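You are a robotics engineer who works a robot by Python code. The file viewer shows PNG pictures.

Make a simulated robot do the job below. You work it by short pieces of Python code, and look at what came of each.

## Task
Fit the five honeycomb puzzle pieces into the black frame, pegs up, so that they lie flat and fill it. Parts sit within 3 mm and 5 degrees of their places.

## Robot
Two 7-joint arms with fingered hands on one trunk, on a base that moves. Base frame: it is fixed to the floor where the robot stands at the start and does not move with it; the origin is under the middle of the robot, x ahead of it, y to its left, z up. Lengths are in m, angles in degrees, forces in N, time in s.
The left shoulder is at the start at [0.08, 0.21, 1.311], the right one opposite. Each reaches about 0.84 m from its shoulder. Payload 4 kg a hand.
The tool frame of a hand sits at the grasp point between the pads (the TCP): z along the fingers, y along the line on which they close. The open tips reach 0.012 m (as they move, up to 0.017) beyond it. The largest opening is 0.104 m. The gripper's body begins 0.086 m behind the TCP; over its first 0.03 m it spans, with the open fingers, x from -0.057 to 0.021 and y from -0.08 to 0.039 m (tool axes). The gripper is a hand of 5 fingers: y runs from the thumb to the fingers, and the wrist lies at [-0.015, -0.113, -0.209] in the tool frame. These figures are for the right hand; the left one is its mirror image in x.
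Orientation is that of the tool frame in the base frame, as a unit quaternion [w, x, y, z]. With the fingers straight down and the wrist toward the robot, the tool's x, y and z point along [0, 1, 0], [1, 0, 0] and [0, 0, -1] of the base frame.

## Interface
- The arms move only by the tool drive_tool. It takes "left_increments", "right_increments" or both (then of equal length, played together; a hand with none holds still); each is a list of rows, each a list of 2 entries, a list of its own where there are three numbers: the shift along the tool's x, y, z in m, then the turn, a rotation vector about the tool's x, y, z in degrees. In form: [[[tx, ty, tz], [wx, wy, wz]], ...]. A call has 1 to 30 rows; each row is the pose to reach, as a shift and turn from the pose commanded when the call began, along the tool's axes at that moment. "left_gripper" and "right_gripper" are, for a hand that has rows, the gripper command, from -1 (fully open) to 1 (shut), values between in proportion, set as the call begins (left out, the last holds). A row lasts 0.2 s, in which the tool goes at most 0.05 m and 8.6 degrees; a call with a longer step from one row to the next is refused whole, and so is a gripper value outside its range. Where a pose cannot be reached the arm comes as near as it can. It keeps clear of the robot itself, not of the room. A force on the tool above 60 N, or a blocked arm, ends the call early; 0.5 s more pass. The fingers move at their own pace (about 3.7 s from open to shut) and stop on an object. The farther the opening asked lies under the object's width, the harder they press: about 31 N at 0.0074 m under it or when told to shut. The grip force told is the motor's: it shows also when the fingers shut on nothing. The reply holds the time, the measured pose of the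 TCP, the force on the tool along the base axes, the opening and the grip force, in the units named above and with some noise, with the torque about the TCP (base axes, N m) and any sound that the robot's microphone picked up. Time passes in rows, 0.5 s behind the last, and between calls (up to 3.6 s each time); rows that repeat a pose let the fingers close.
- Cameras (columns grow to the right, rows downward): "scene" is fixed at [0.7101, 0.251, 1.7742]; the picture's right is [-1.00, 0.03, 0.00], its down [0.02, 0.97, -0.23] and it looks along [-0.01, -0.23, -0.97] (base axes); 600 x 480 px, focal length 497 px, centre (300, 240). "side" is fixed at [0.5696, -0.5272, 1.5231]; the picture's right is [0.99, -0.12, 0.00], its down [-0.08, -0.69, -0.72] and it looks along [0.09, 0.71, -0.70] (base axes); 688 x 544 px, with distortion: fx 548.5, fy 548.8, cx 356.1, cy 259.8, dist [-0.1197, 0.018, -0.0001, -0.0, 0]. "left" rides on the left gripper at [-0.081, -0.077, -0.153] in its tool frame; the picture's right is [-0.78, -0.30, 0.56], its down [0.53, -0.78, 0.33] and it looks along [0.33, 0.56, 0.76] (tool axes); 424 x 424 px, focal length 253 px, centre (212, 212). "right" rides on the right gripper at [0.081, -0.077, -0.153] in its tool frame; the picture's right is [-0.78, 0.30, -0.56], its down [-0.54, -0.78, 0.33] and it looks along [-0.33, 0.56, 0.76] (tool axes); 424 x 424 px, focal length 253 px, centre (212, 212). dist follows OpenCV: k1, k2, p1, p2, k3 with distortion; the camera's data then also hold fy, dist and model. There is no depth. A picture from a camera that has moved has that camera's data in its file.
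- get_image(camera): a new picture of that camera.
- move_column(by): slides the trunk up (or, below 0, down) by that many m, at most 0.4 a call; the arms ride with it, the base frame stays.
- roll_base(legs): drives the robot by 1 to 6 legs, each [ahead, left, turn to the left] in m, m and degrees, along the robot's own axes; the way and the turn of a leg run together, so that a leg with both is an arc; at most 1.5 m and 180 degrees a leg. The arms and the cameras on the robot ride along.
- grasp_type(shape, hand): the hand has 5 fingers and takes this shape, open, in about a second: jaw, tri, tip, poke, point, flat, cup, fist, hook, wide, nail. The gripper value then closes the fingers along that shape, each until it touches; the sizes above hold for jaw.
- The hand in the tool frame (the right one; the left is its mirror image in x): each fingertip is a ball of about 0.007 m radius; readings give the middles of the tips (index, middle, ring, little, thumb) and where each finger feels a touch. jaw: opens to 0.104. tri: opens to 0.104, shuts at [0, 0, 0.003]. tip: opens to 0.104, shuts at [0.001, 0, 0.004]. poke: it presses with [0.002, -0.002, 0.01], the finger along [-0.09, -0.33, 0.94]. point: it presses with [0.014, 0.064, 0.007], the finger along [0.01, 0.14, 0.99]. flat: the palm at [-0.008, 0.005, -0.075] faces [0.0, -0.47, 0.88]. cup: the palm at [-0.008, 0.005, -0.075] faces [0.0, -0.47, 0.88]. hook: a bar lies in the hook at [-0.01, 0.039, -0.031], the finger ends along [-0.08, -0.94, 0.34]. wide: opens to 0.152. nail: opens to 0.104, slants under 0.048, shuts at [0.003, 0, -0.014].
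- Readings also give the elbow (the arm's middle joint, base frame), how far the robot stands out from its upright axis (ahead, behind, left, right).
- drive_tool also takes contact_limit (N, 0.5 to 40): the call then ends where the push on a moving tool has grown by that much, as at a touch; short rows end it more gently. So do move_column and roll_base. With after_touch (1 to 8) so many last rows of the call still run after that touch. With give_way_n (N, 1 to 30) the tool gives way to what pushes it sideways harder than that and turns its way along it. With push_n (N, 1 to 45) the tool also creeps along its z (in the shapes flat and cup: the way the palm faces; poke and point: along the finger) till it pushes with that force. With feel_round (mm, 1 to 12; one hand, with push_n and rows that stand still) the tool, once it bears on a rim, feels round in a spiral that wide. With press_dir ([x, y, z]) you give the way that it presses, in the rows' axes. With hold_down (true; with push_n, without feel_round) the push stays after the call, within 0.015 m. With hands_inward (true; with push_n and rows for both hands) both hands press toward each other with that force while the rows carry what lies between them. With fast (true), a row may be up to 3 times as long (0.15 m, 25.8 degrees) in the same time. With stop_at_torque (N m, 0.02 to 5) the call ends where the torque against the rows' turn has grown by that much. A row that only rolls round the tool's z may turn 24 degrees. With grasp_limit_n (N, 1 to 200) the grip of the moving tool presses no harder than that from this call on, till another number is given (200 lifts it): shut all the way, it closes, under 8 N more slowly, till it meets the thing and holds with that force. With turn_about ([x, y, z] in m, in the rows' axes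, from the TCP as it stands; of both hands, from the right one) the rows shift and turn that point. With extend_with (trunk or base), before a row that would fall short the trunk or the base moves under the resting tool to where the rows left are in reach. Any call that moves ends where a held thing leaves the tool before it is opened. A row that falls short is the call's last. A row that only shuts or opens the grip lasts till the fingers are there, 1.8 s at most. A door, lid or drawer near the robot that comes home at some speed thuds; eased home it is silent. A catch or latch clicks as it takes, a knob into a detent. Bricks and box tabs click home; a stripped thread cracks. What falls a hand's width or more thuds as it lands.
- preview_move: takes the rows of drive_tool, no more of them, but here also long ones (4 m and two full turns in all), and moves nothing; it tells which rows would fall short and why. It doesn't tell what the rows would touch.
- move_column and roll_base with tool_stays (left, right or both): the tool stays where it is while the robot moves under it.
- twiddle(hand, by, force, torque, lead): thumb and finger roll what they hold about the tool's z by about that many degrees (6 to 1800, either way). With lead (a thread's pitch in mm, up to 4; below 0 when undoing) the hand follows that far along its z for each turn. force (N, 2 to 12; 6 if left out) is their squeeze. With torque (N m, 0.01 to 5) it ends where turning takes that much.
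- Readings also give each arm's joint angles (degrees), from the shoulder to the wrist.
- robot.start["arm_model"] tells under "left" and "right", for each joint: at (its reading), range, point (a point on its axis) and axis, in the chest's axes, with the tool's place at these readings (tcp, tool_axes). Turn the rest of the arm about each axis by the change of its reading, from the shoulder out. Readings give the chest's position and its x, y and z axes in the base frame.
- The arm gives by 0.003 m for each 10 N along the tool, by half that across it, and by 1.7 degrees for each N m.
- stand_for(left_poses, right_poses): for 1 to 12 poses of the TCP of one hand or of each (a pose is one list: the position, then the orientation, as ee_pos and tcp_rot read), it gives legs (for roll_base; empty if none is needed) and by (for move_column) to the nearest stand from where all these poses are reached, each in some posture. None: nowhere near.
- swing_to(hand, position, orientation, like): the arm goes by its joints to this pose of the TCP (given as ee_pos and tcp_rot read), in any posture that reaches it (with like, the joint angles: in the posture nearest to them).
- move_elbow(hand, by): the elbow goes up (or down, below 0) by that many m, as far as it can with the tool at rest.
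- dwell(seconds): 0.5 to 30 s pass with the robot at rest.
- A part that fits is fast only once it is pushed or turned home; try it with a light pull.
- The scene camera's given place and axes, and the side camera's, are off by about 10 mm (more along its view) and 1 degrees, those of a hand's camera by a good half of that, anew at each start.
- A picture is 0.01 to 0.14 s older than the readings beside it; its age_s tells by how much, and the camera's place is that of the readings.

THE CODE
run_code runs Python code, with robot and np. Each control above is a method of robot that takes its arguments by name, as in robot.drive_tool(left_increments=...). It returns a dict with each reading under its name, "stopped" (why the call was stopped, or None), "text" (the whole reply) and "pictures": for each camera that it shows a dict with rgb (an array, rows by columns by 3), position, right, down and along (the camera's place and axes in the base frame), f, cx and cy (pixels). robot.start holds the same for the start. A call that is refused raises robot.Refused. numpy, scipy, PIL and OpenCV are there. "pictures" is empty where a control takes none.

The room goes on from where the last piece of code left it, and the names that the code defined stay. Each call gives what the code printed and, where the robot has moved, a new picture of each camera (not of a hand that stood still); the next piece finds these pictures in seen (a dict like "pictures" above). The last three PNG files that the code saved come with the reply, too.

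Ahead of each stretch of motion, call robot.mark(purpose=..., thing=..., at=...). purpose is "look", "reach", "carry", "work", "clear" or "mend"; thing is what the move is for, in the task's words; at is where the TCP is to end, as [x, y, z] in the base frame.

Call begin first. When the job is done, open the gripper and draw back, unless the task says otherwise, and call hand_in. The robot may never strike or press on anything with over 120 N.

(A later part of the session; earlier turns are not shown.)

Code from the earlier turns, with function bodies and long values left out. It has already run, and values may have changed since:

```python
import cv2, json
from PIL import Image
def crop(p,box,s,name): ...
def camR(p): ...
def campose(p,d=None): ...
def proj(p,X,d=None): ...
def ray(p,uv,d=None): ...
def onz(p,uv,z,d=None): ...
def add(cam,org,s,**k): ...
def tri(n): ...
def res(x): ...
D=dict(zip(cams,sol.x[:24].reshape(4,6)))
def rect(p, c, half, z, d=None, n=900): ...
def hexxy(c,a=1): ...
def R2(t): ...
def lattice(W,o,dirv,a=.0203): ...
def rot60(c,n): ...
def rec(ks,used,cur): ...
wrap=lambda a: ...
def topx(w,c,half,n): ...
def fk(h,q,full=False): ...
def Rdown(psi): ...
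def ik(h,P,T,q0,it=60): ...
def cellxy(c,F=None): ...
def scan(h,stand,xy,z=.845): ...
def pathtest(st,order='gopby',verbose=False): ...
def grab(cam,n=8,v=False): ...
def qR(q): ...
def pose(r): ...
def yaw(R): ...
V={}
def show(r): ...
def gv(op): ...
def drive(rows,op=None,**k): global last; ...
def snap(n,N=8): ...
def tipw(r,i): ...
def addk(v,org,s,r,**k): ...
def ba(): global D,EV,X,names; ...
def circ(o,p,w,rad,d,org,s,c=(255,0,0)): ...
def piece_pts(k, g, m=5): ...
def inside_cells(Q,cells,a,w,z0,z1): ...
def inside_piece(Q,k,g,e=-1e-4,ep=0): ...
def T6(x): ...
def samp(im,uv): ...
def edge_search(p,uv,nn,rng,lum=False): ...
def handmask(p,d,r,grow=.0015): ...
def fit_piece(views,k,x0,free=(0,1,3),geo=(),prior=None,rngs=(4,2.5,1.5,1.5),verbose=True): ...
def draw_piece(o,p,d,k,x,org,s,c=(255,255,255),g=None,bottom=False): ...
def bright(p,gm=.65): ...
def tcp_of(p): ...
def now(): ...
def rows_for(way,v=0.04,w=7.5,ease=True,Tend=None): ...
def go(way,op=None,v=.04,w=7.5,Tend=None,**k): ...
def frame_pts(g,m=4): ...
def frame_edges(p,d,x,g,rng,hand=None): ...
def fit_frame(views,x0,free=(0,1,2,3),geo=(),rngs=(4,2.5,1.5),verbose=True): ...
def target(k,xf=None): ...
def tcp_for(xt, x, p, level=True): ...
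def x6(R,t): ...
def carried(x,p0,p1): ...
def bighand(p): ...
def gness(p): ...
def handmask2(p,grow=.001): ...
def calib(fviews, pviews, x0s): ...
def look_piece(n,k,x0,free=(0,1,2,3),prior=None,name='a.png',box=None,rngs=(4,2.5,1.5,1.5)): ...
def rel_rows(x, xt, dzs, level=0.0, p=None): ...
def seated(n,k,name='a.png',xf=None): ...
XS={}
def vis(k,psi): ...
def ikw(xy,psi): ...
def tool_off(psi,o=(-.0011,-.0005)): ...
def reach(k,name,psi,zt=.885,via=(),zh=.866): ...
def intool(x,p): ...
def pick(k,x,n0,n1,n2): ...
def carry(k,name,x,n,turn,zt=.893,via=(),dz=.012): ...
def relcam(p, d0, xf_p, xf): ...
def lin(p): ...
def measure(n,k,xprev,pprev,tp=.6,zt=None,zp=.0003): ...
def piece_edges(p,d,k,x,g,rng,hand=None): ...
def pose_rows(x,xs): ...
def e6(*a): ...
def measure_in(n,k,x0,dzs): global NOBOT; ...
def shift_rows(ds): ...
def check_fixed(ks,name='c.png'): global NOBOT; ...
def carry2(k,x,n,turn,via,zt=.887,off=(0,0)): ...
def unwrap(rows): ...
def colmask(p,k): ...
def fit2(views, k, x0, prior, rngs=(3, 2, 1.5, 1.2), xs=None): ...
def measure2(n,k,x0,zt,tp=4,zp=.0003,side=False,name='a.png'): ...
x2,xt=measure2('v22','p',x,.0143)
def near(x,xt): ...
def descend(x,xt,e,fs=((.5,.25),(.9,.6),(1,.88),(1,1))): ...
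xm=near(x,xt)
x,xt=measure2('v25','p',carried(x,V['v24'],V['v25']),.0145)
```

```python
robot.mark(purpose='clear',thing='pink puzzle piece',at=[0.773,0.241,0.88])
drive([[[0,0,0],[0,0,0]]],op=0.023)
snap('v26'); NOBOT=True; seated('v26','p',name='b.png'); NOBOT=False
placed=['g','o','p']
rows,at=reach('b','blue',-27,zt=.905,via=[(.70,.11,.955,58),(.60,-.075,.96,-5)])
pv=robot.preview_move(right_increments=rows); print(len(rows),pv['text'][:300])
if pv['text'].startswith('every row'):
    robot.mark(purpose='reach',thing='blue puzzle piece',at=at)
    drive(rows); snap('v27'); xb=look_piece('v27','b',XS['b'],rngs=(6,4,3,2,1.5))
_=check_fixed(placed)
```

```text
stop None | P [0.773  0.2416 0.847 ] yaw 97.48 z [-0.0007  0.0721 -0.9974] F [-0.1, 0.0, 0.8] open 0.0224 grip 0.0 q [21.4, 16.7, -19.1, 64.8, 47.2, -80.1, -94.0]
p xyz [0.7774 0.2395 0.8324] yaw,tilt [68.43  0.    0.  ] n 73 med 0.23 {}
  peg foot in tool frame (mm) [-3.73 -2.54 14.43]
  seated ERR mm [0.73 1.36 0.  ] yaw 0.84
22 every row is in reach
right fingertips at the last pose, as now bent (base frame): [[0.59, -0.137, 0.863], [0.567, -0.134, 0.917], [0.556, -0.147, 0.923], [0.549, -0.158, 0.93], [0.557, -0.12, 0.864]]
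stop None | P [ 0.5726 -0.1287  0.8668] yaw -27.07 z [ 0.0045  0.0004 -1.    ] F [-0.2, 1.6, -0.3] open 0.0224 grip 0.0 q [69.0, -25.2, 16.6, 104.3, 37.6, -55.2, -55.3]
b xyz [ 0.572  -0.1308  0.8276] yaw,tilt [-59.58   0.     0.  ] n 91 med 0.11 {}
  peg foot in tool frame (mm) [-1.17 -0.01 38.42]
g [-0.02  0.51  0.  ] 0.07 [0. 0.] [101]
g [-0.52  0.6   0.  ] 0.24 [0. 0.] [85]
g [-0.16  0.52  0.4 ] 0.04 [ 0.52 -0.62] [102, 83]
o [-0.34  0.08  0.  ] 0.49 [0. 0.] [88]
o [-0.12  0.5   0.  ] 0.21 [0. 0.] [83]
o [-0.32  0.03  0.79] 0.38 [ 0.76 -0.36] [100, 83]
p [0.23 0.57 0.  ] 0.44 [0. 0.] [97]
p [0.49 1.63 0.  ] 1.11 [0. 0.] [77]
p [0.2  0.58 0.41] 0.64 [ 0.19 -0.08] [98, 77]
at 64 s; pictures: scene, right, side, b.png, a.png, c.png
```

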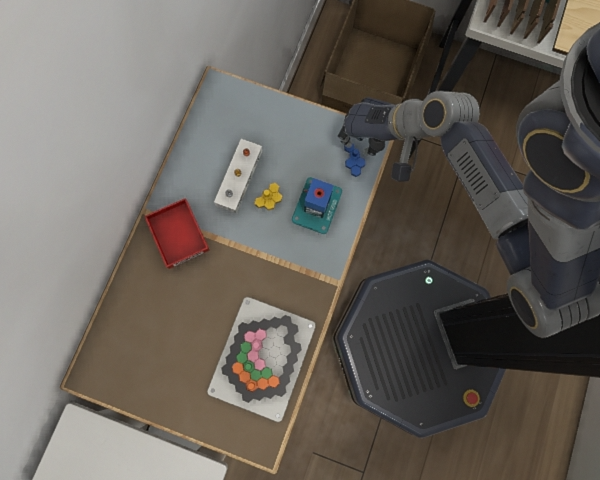

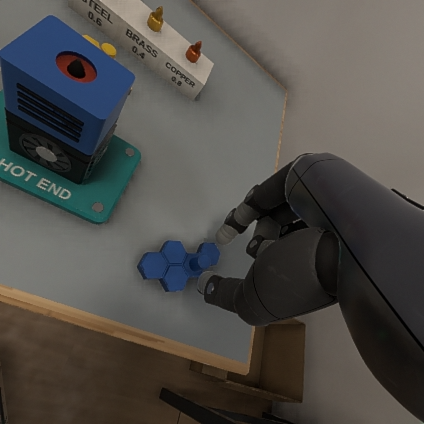

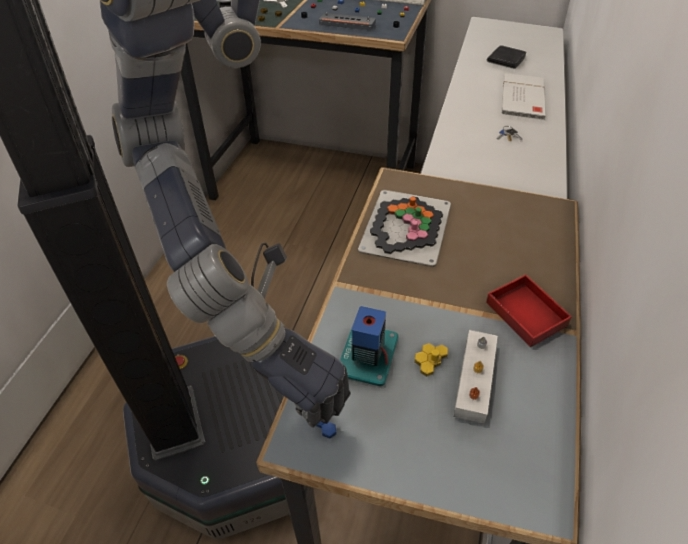

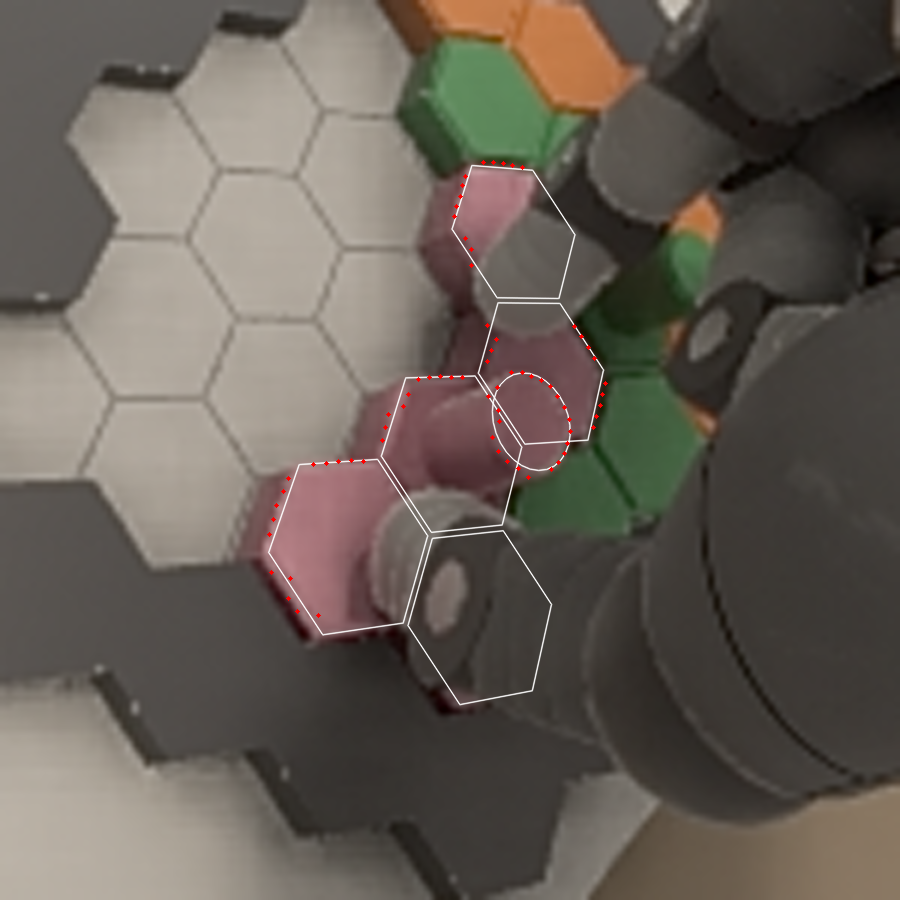

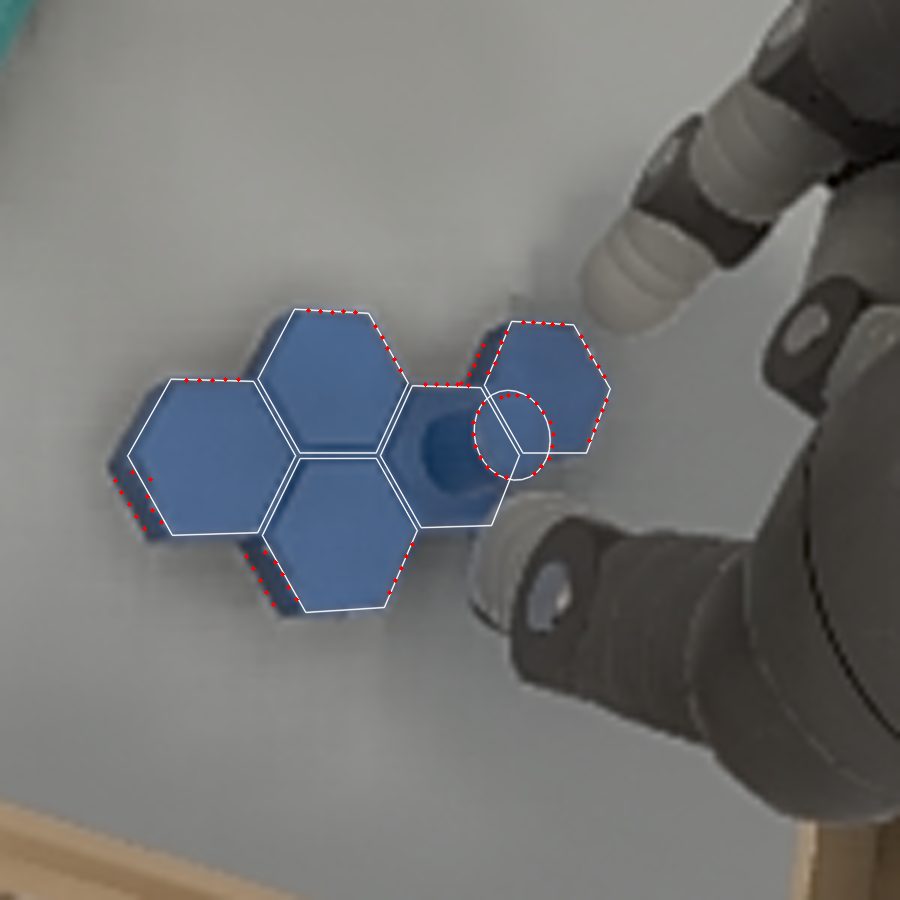

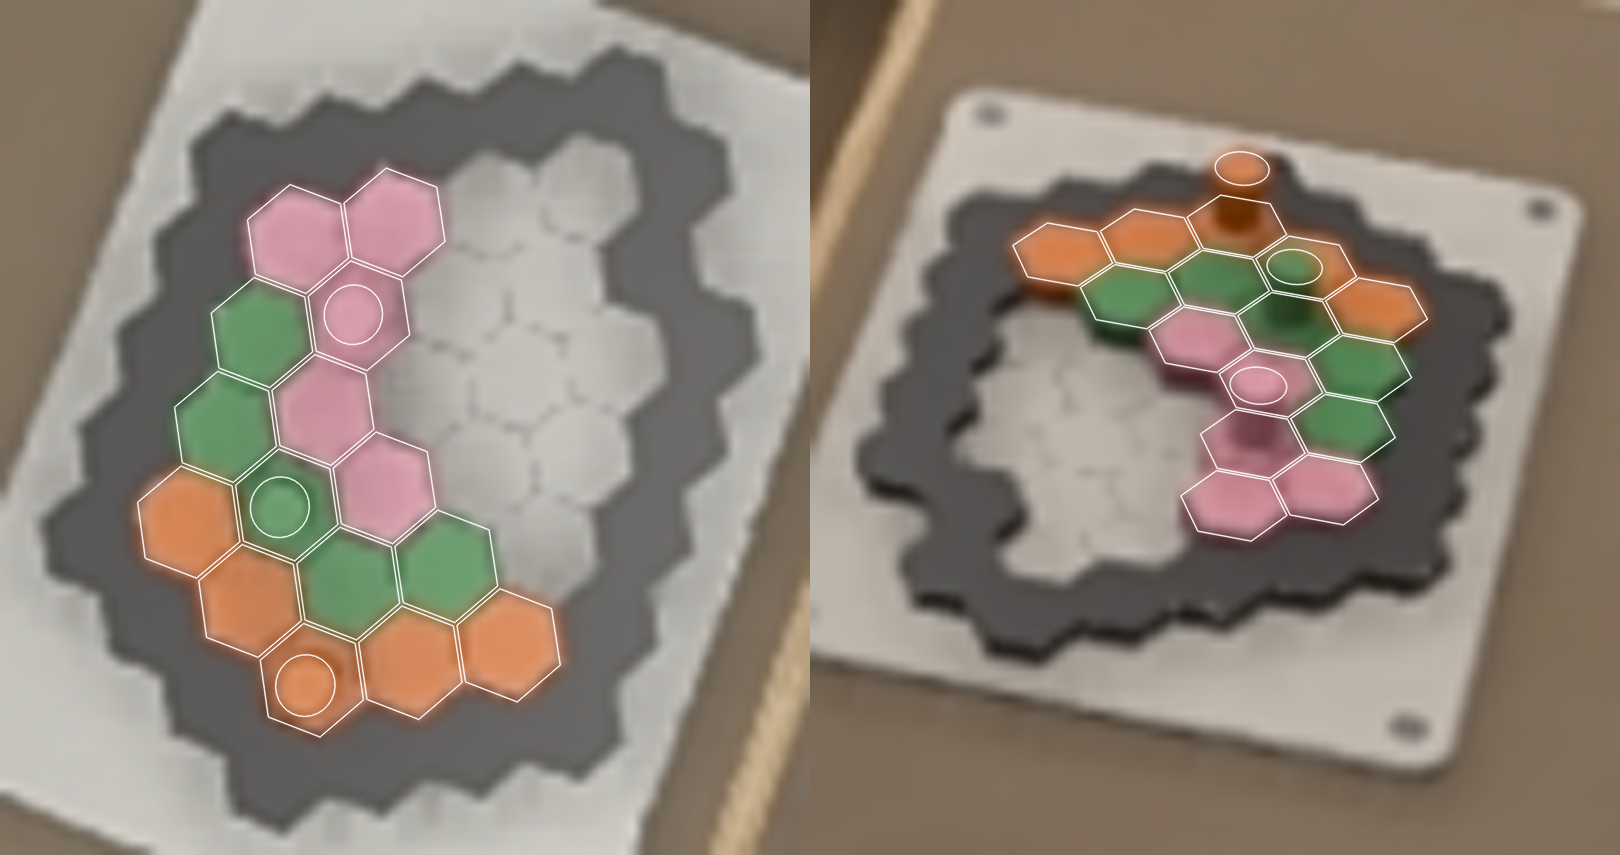

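```python
GP=np.array([-.0016,-.0016,.0149])
xb=pick('b',xb,'v27','v28','v29')
```

```text
stop None | P [ 0.5758 -0.13    0.8421] yaw -27.07 z [ 0.0027 -0.0007 -1.    ] F [-0.2, 0.2, -0.7] open 0.0224 grip 0.0 q [68.3, -24.3, 16.3, 99.3, 38.7, -51.5, -57.6]
b xyz [ 0.5726 -0.1306  0.8283] yaw,tilt [-59.36   0.     0.  ] n 89 med 0.11 {}
  peg foot in tool frame (mm) [-1.3  -1.97 14.73]
stop None | P [ 0.5758 -0.1279  0.8435] yaw -27.07 z [ 0.0027 -0.0007 -1.    ] F [0.4, 0.1, 0.1] open 0.0084 grip 9.9 q [68.3, -24.5, 16.3, 99.5, 38.7, -51.5, -57.5]
[[0.001, 0.0093, 0.0035], [-0.0084, -0.0036, -0.0582], [-0.025, -0.006, -0.0641], [-0.0363, -0.006, -0.0688], [0.0003, -0.0099, 0.0029]] [[0.0002, 0.0061, 0.0043], None, None, None, [-0.0012, -0.0053, 0.0031]]
b xyz [ 0.5731 -0.1296  0.829 ] yaw,tilt [-55.32   0.18   1.21] n 76 med 0.08 {}
  peg foot in tool frame (mm) [-2.1  -0.88 14.31]
at 67 s; pictures: scene, right, side, b.png, a.png
```

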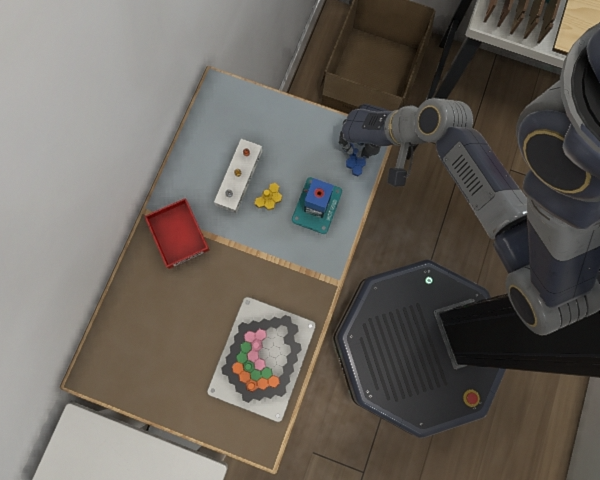

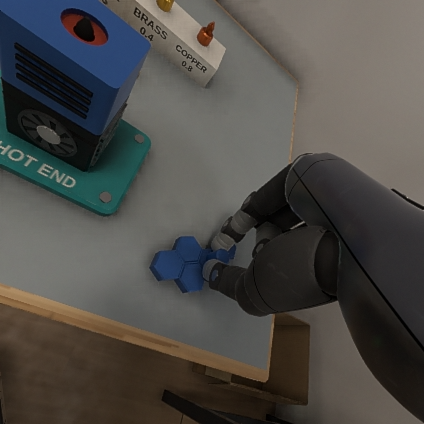

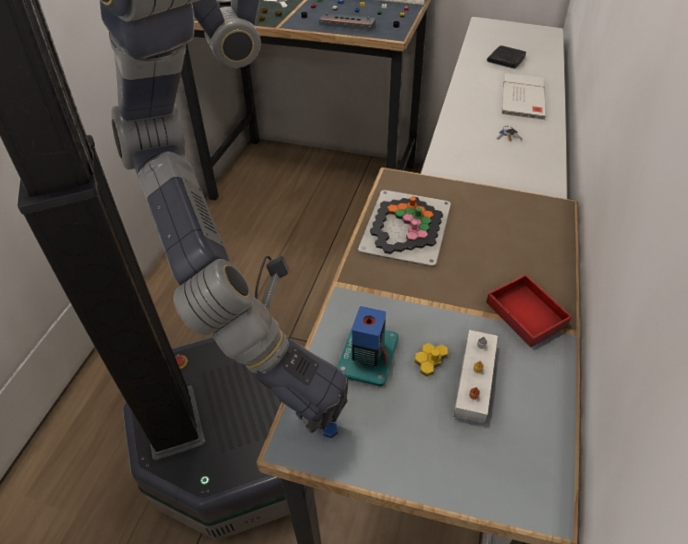

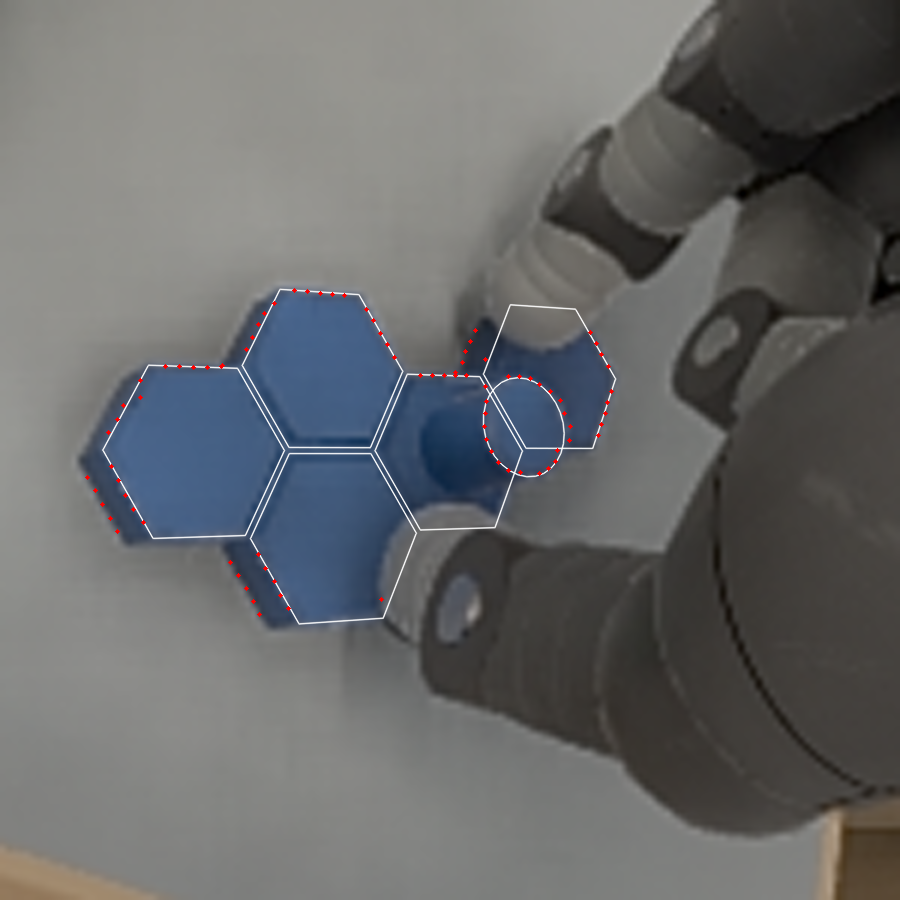

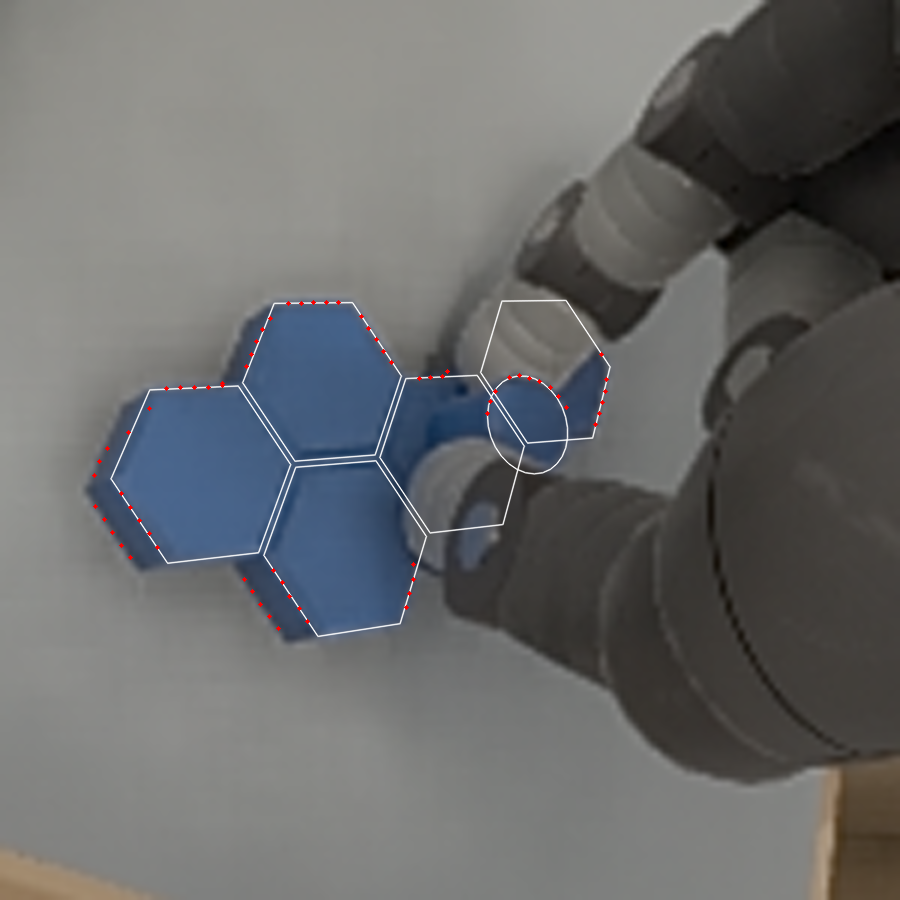

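```python
rows,Pt,y1=carry2('b',xb,'v29',123,[(.578,-.105,.945,.16),(.605,-.02,.96,.38),(.69,.14,.94,.74)],zt=.883,off=(0,-.001))
rows=unwrap(rows); pv=robot.preview_move(right_increments=rows); print(len(rows),Pt,y1,pv['text'][:200])
if pv['text'].startswith('every row'):
    robot.mark(purpose='carry',thing='blue puzzle piece',at=Pt.tolist())
    drive(rows); snap('v30'); x=look_piece('v30','b',carried(xb,V['v29'],V['v30']),free=(0,1,3,4,5)); x,xt=measure2('v30','b',x,.0143)
```

```text
19 [0.7541 0.2375 0.847 ] 96.00213672700984 every row is in reach
right fingertips at the last pose, as now bent (base frame): [[0.753, 0.246, 0.878], [0.764, 0.234, 0.94], [0.781, 0.233, 0.946], [0.793, 0.234, 0.951], [0.756, 0.226, 0.879]]
stop None | P [0.7563 0.2358 0.8826] yaw 95.62 z [-0.008  -0.0004 -1.    ] F [0.1, -0.2, -0.6] open 0.0066 grip 10.3 q [20.6, 13.0, -18.6, 77.1, 41.1, -85.8, -84.8]
b xyz [0.7569 0.2367 0.8667] yaw,tilt [64.92  0.28 -0.11] n 73 med 0.08 {}
  peg foot in tool frame (mm) [-1.51 -0.81 14.32]
v30 ERR mm [-0.05  0.3  34.26] yaw -2.68 tilt [ 0.45 -0.36] b [-0.06 -0.06] intool [-1.5  -0.76 14.35] sd [0.12 0.16 0.27] [0.21 0.45 0.46]
at 71 s; pictures: scene, right, side, a.png
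```

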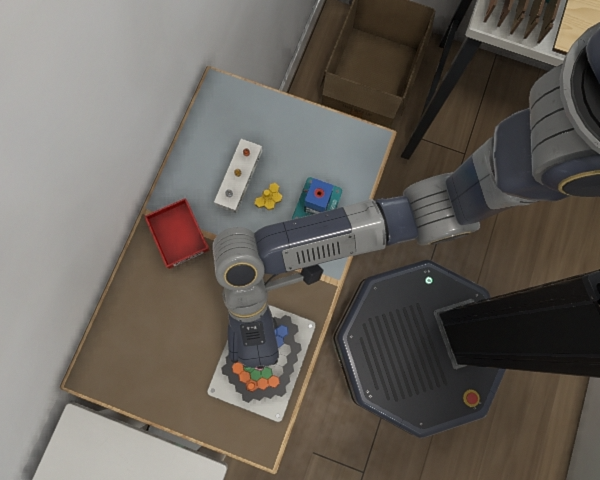

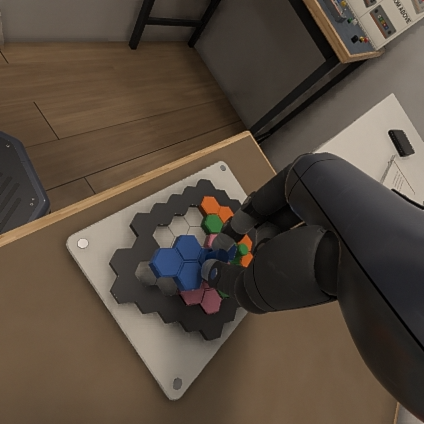

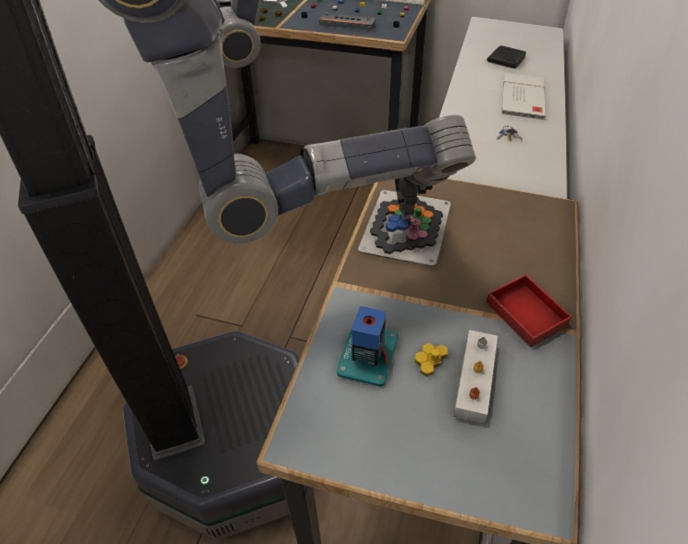

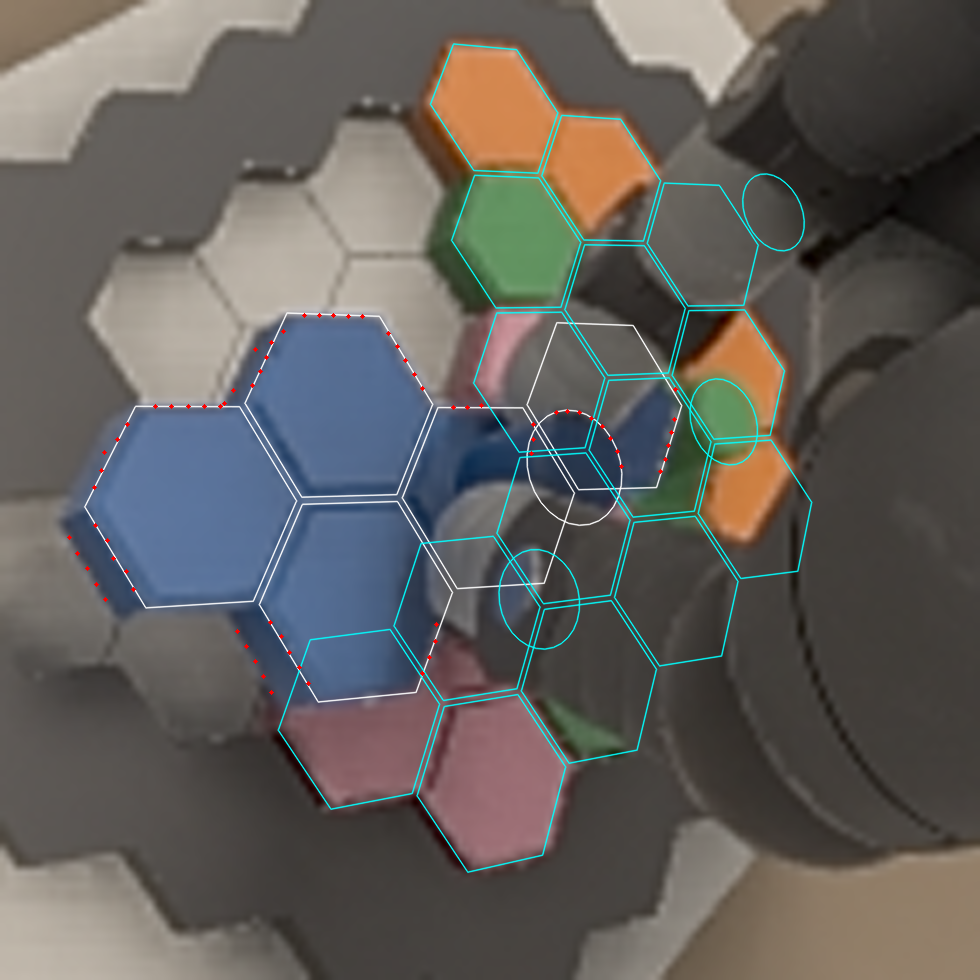

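```python
drive(descend(x,xt,e6(.3,.25,10,0,0,0)))
snap('v31'); x,xt=measure2('v31','b',carried(x,V['v30'],V['v31']),.0144)
```

```text
stop None | P [0.7563 0.2349 0.857 ] yaw 98.61 z [-0.0132 -0.011  -0.9999] F [-0.7, 0.0, 0.2] open 0.0066 grip 10.5 q [20.1, 14.3, -19.0, 71.2, 41.4, -83.7, -89.2]
v31 ERR mm [-0.13 -1.18  9.67] yaw 0.11 tilt [-1.24  0.81] b [0.07 0.01] intool [-1.36 -1.06 14.39] sd [0.11 0.16 0.27] [0.2  0.44 0.44]
at 72 s; pictures: scene, right, side, a.png
```

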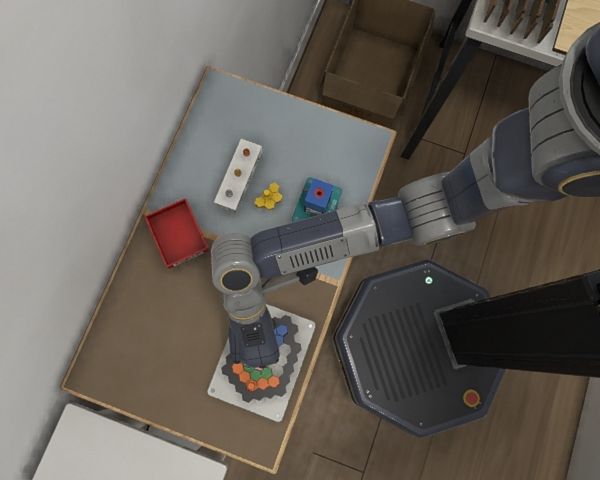

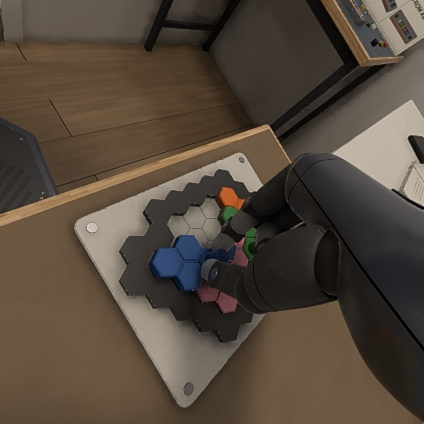

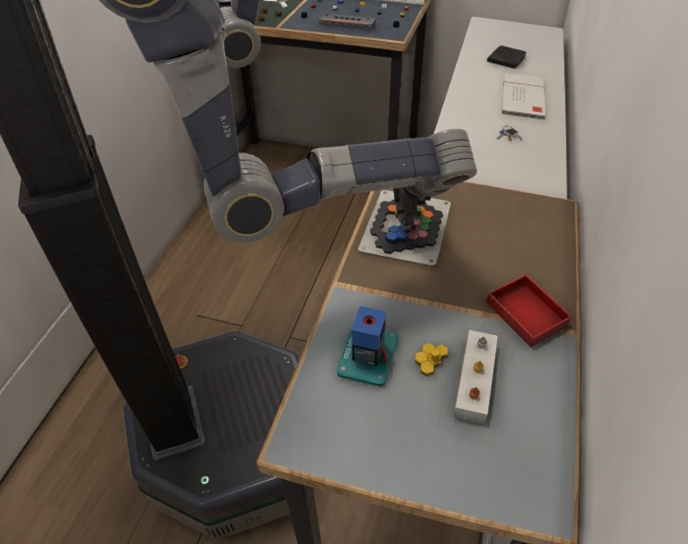

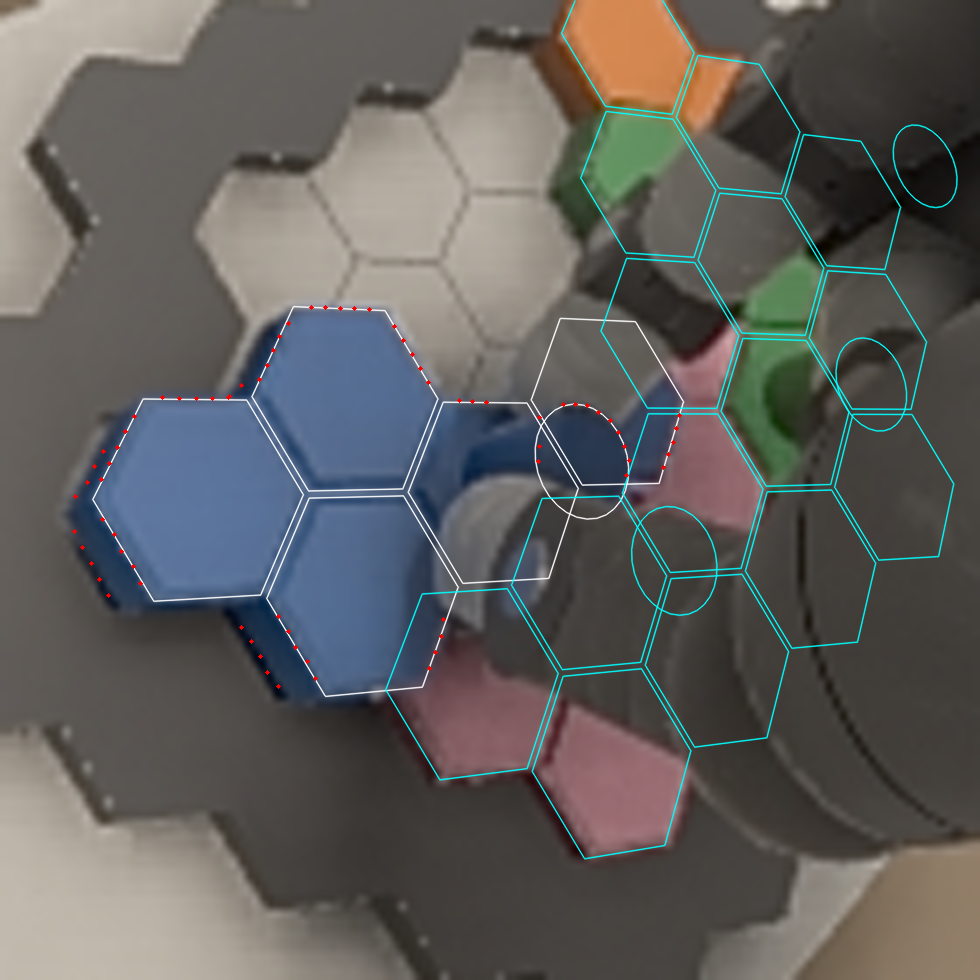

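```python
xm=near(x,xt)
drive(pose_rows(xm,[xt+e6(.15,.3,9.0,0,-.9,.5),xt+e6(.3,.35,6.8,0,-.8,.5)]),contact_limit=3)
snap('v32'); x,xt=measure2('v32','b',carried(x,V['v31'],V['v32']),.0144)
```

```text
stop None | P [0.7558 0.2383 0.855 ] yaw 98.60 z [-0.006  -0.0005 -1.    ] F [0.3, 0.1, 0.6] open 0.0066 grip 10.1 q [20.0, 14.0, -19.0, 71.0, 41.7, -82.9, -89.8]
v32 ERR mm [-0.37  1.07  7.42] yaw 0.01 tilt [-0.84  0.3 ] b [ 0.14 -0.03] intool [-1.26 -1.14 14.31] sd [0.12 0.16 0.28] [0.19 0.4  0.42]
at 73 s; pictures: scene, side, a.png
```

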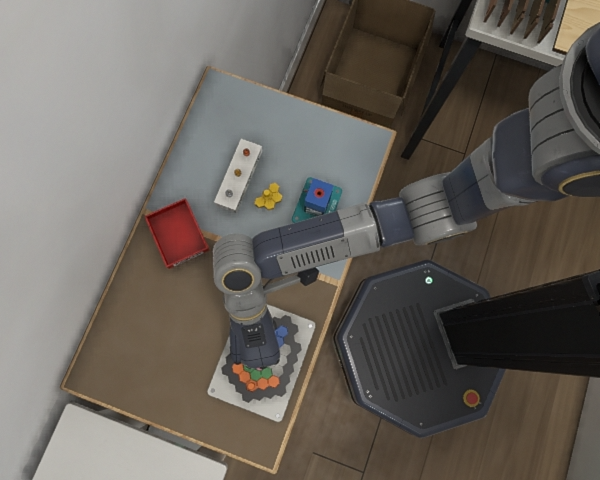

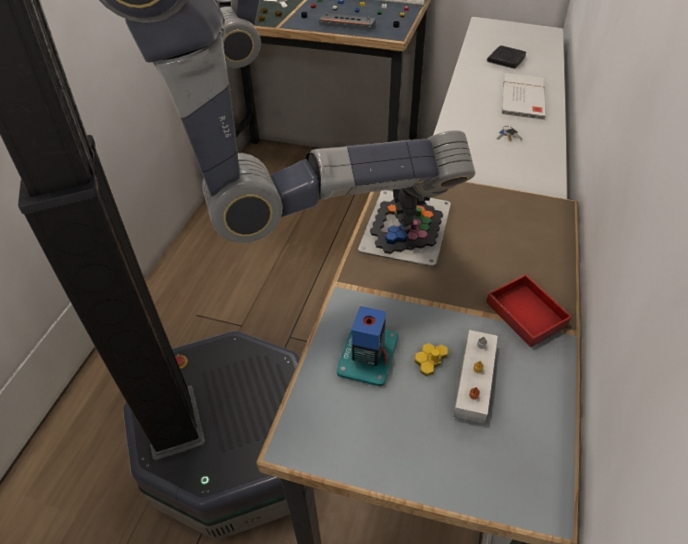

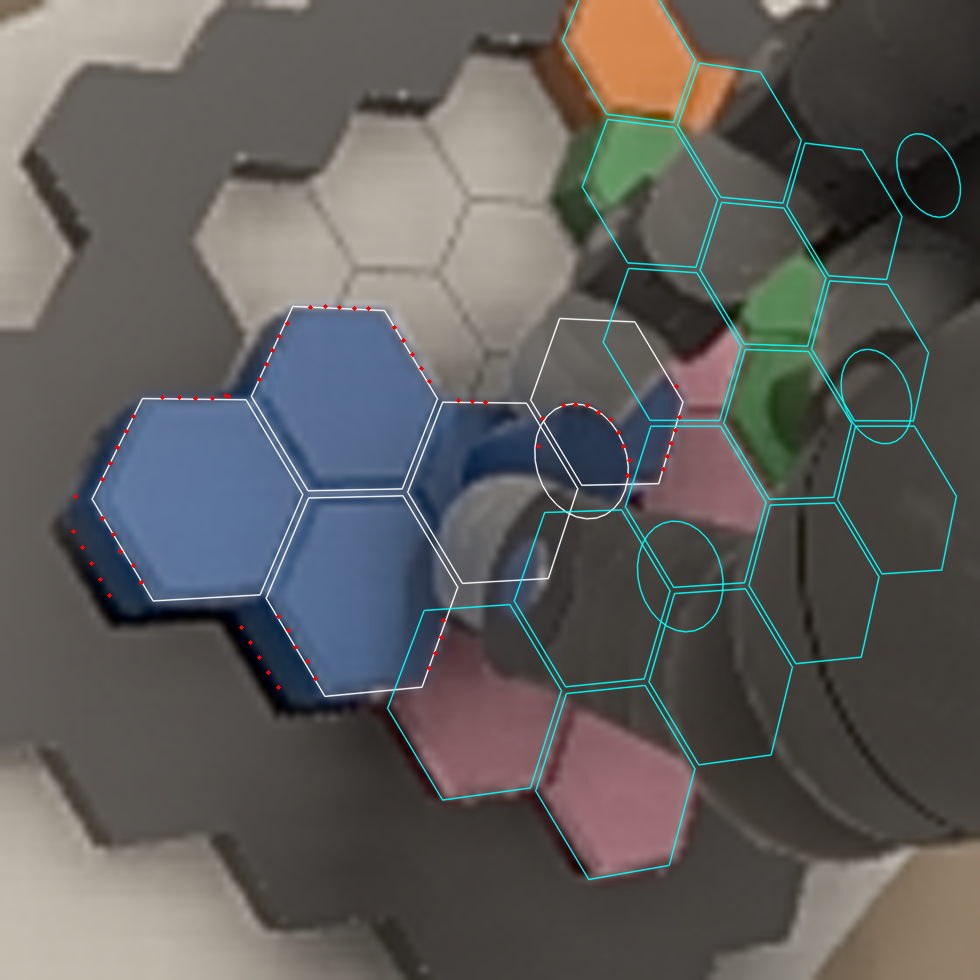

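```python
drive(shift_rows([(.55,-.6,-.8),(.55,-.6,-2.1),(.55,-.6,-3.5)]),contact_limit=3)
snap('v33'); NOBOT=True; x,xt=measure2('v33','b',carried(x,V['v32'],V['v33']),.0144); NOBOT=False
```

```text
stop None | P [0.7558 0.2365 0.8516] yaw 98.60 z [-0.006  -0.0005 -1.    ] F [-0.2, 0.5, -0.5] open 0.0065 grip 10.1 q [20.1, 14.1, -18.9, 70.1, 41.8, -82.4, -90.4]
v33 ERR mm [0.8  0.37 3.56] yaw -0.03 tilt [-0.37  0.08] b [-0.04 -0.03] intool [-1.39 -0.92 14.4 ] sd [0.14 0.2  0.28] [0.2  0.42 0.46]
at 74 s; pictures: scene, right, side, a.png
```

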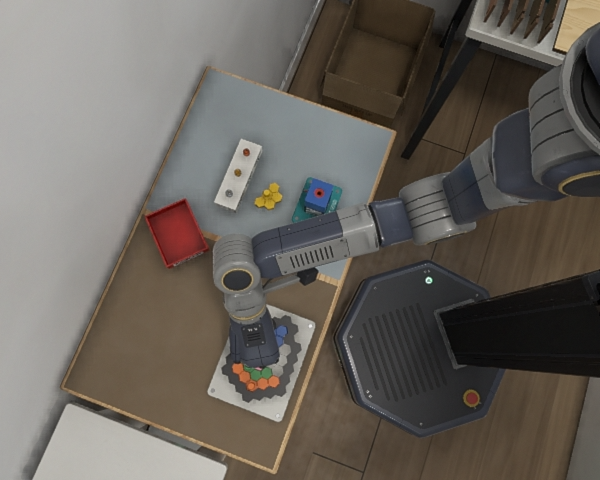

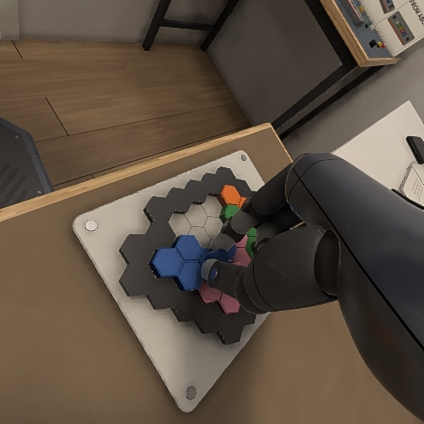

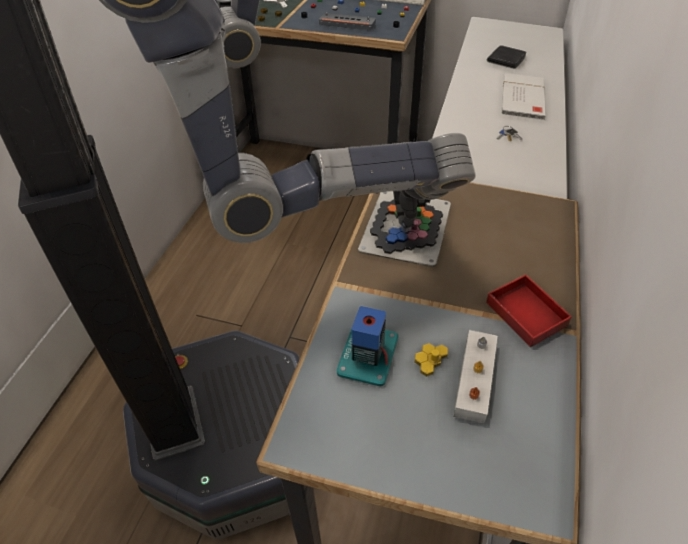

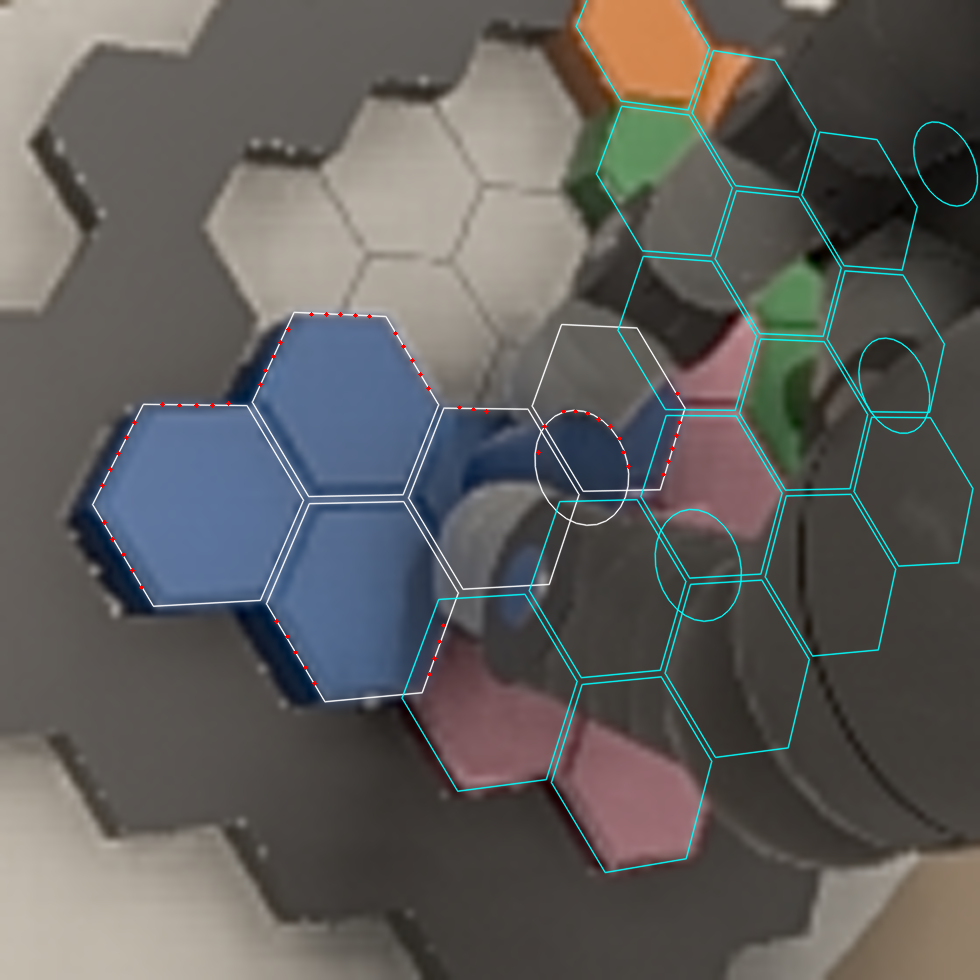

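```python
drive(shift_rows([(-.1,-.15,-1.6),(-.2,-.3,-3),(-.25,-.4,-4.1)]),contact_limit=3)
snap('v34'); NOBOT=True; x,xt=measure2('v34','b',carried(x,V['v33'],V['v34']),.0144); NOBOT=False
```

```text
stop None | P [0.7571 0.2353 0.8488] yaw 98.49 z [-0.006  -0.0004 -1.    ] F [0.0, -0.7, 0.9] open 0.0066 grip 9.3 q [20.1, 14.1, -18.9, 69.4, 41.9, -81.8, -90.9]
v34 ERR mm [ 0.74 -0.04  0.02] yaw -0.49 tilt [ 0.42 -1.38] b [ 0.02 -0.09] intool [-1.68 -0.79 14.31] sd [0.14 0.21 0.29] [0.23 0.47 0.49]
at 75 s; pictures: scene, right, side, a.png
```

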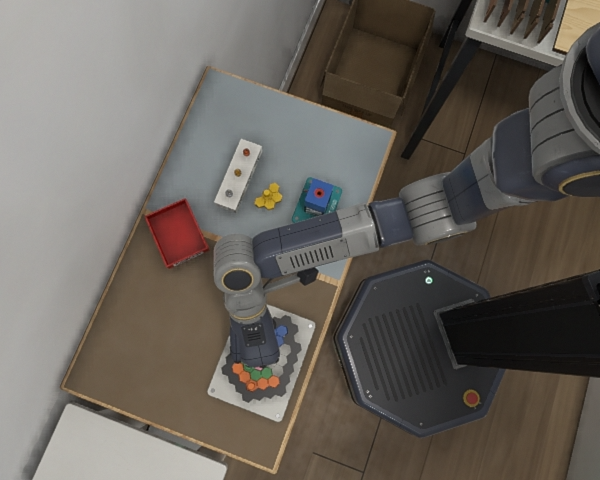

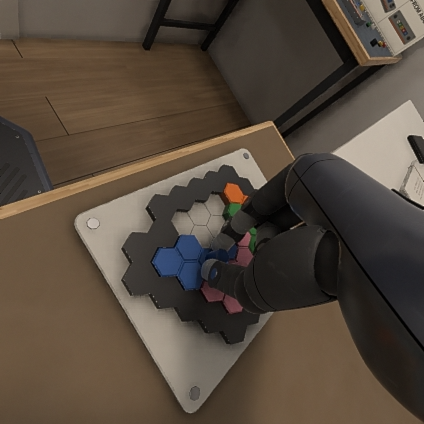

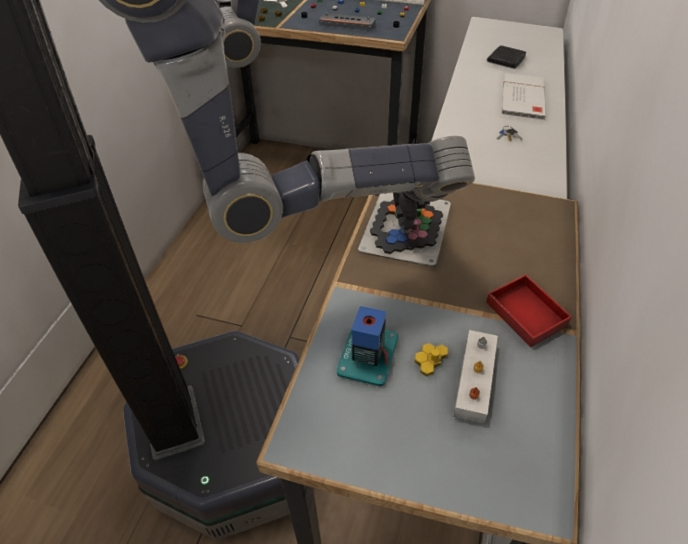

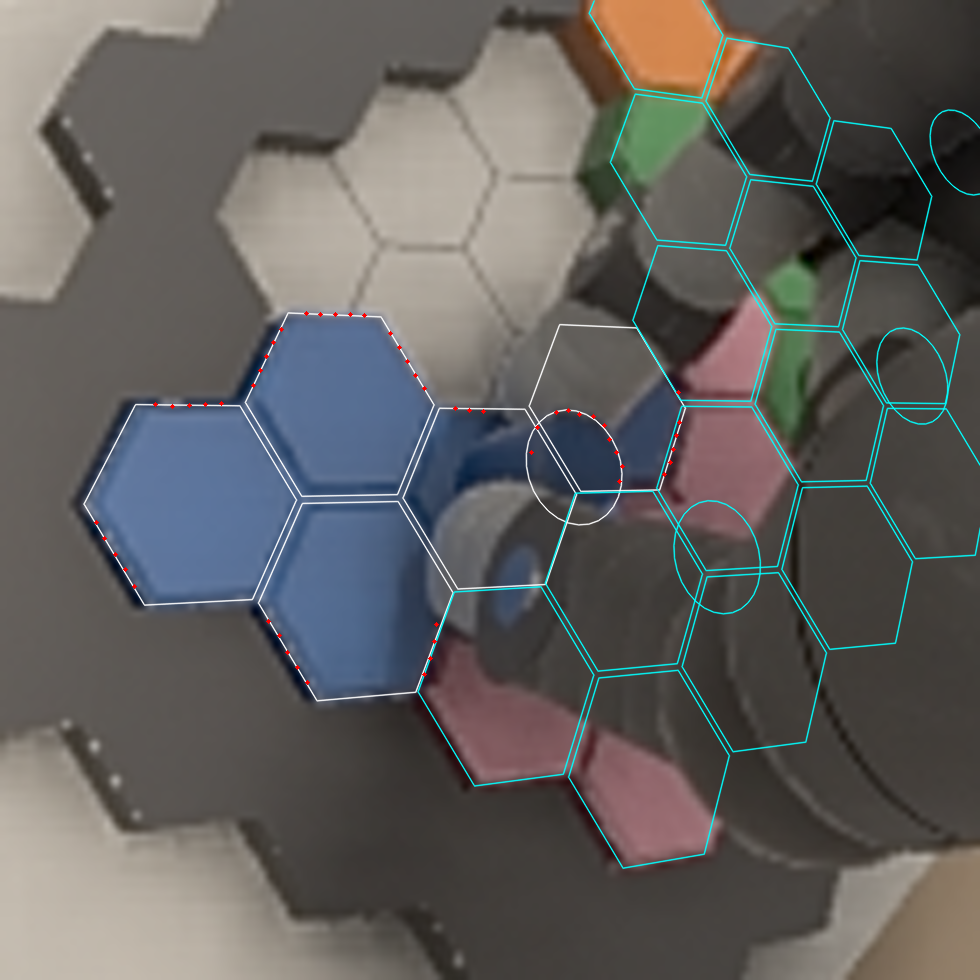

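```python
def tri2(*vs):
    A=np.zeros((3,3));b=np.zeros(3)
    for p,d,uv in vs:
        t,v=ray(p,uv,d); v=v[0]/np.linalg.norm(v); M=np.eye(3)-np.outer(v,v); A+=M;b+=M@t
    return np.linalg.solve(A,b)
sc=lambda a,b:(V['scene'],D['scene'],(230+a/5,105+b/5)); sd_=lambda a,b:(V['side'],D['side'],(280+a/3.4,170+b/3.4))
hot=np.array([tri2(sc(415,371),sd_(340,566)),tri2(sc(377,479),sd_(359,481)),tri2(sc(478,512),sd_(272,464)),tri2(sc(515,404),sd_(245,546))])
rack=np.array([tri2(sc(160,207),sd_(596,806)),tri2(sc(58,170),sd_(705,829)),tri2(sc(40,337),sd_(677,652)),tri2(sc(82,233),sd_(665,741))])
print(hot,rack)
for psi in (-112,-100,-90,-80):
    P=np.r_[XS['y'][:2]+tool_off(psi,GP[:2]),.843]; print(psi,((hot-P)@Rdown(psi)*1e3).round(0).tolist(),((rack-P)@Rdown(psi)*1e3).round(0).tolist())
p=grab('scene'); P,R=now()
o=crop(bright(p),(205,280,305,380),9,'a.png'); s=V['s13']; o2=crop(bright(s),(350,90,470,230),7,'b.png'); P2,R2_=tcp_of(V['v13'])
for zz,c in ((-.04,(255,0,0)),(-.065,(0,255,0))):
    B=np.array([[-.058,-.06,zz],[-.058,.06,zz],[.024,.06,zz],[.024,-.06,zz]])
    cv2.polylines(o,[((proj(p,B@R.T+P,D['scene'])-(205,280))*9).astype(np.int32)],True,c,1)
Image.fromarray(o).save('a.png')
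```

```text
[[ 0.6643 -0.0526  0.9022]
 [ 0.6793 -0.0108  0.9047]
 [ 0.6435  0.0027  0.9049]
 [ 0.6275 -0.0384  0.9029]] [[ 0.7585 -0.1438  0.8461]
 [ 0.799  -0.1603  0.8471]
 [ 0.8053 -0.0849  0.862 ]
 [ 0.7887 -0.127   0.8623]]
-112 [[-81.0, 34.0, -59.0], [-83.0, -11.0, -62.0], [-121.0, -10.0, -62.0], [-121.0, 34.0, -60.0]] [[40.0, 83.0, -3.0], [84.0, 83.0, -4.0], [62.0, 11.0, -19.0], [62.0, 56.0, -19.0]]
-100 [[-87.0, 16.0, -59.0], [-79.0, -27.0, -62.0], [-117.0, -34.0, -62.0], [-126.0, 9.0, -60.0]] [[22.0, 90.0, -3.0], [65.0, 99.0, -4.0], [58.0, 24.0, -19.0], [49.0, 68.0, -19.0]]
-90 [[-89.0, 1.0, -59.0], [-74.0, -40.0, -62.0], [-109.0, -54.0, -62.0], [-125.0, -13.0, -60.0]] [[6.0, 93.0, -3.0], [46.0, 109.0, -4.0], [52.0, 34.0, -19.0], [36.0, 76.0, -19.0]]
-80 [[-88.0, -14.0, -59.0], [-66.0, -52.0, -62.0], [-99.0, -72.0, -62.0], [-122.0, -34.0, -60.0]] [[-11.0, 92.0, -3.0], [26.0, 116.0, -4.0], [45.0, 43.0, -19.0], [22.0, 81.0, -19.0]]
at 75 s; pictures: b.png, a.png
```

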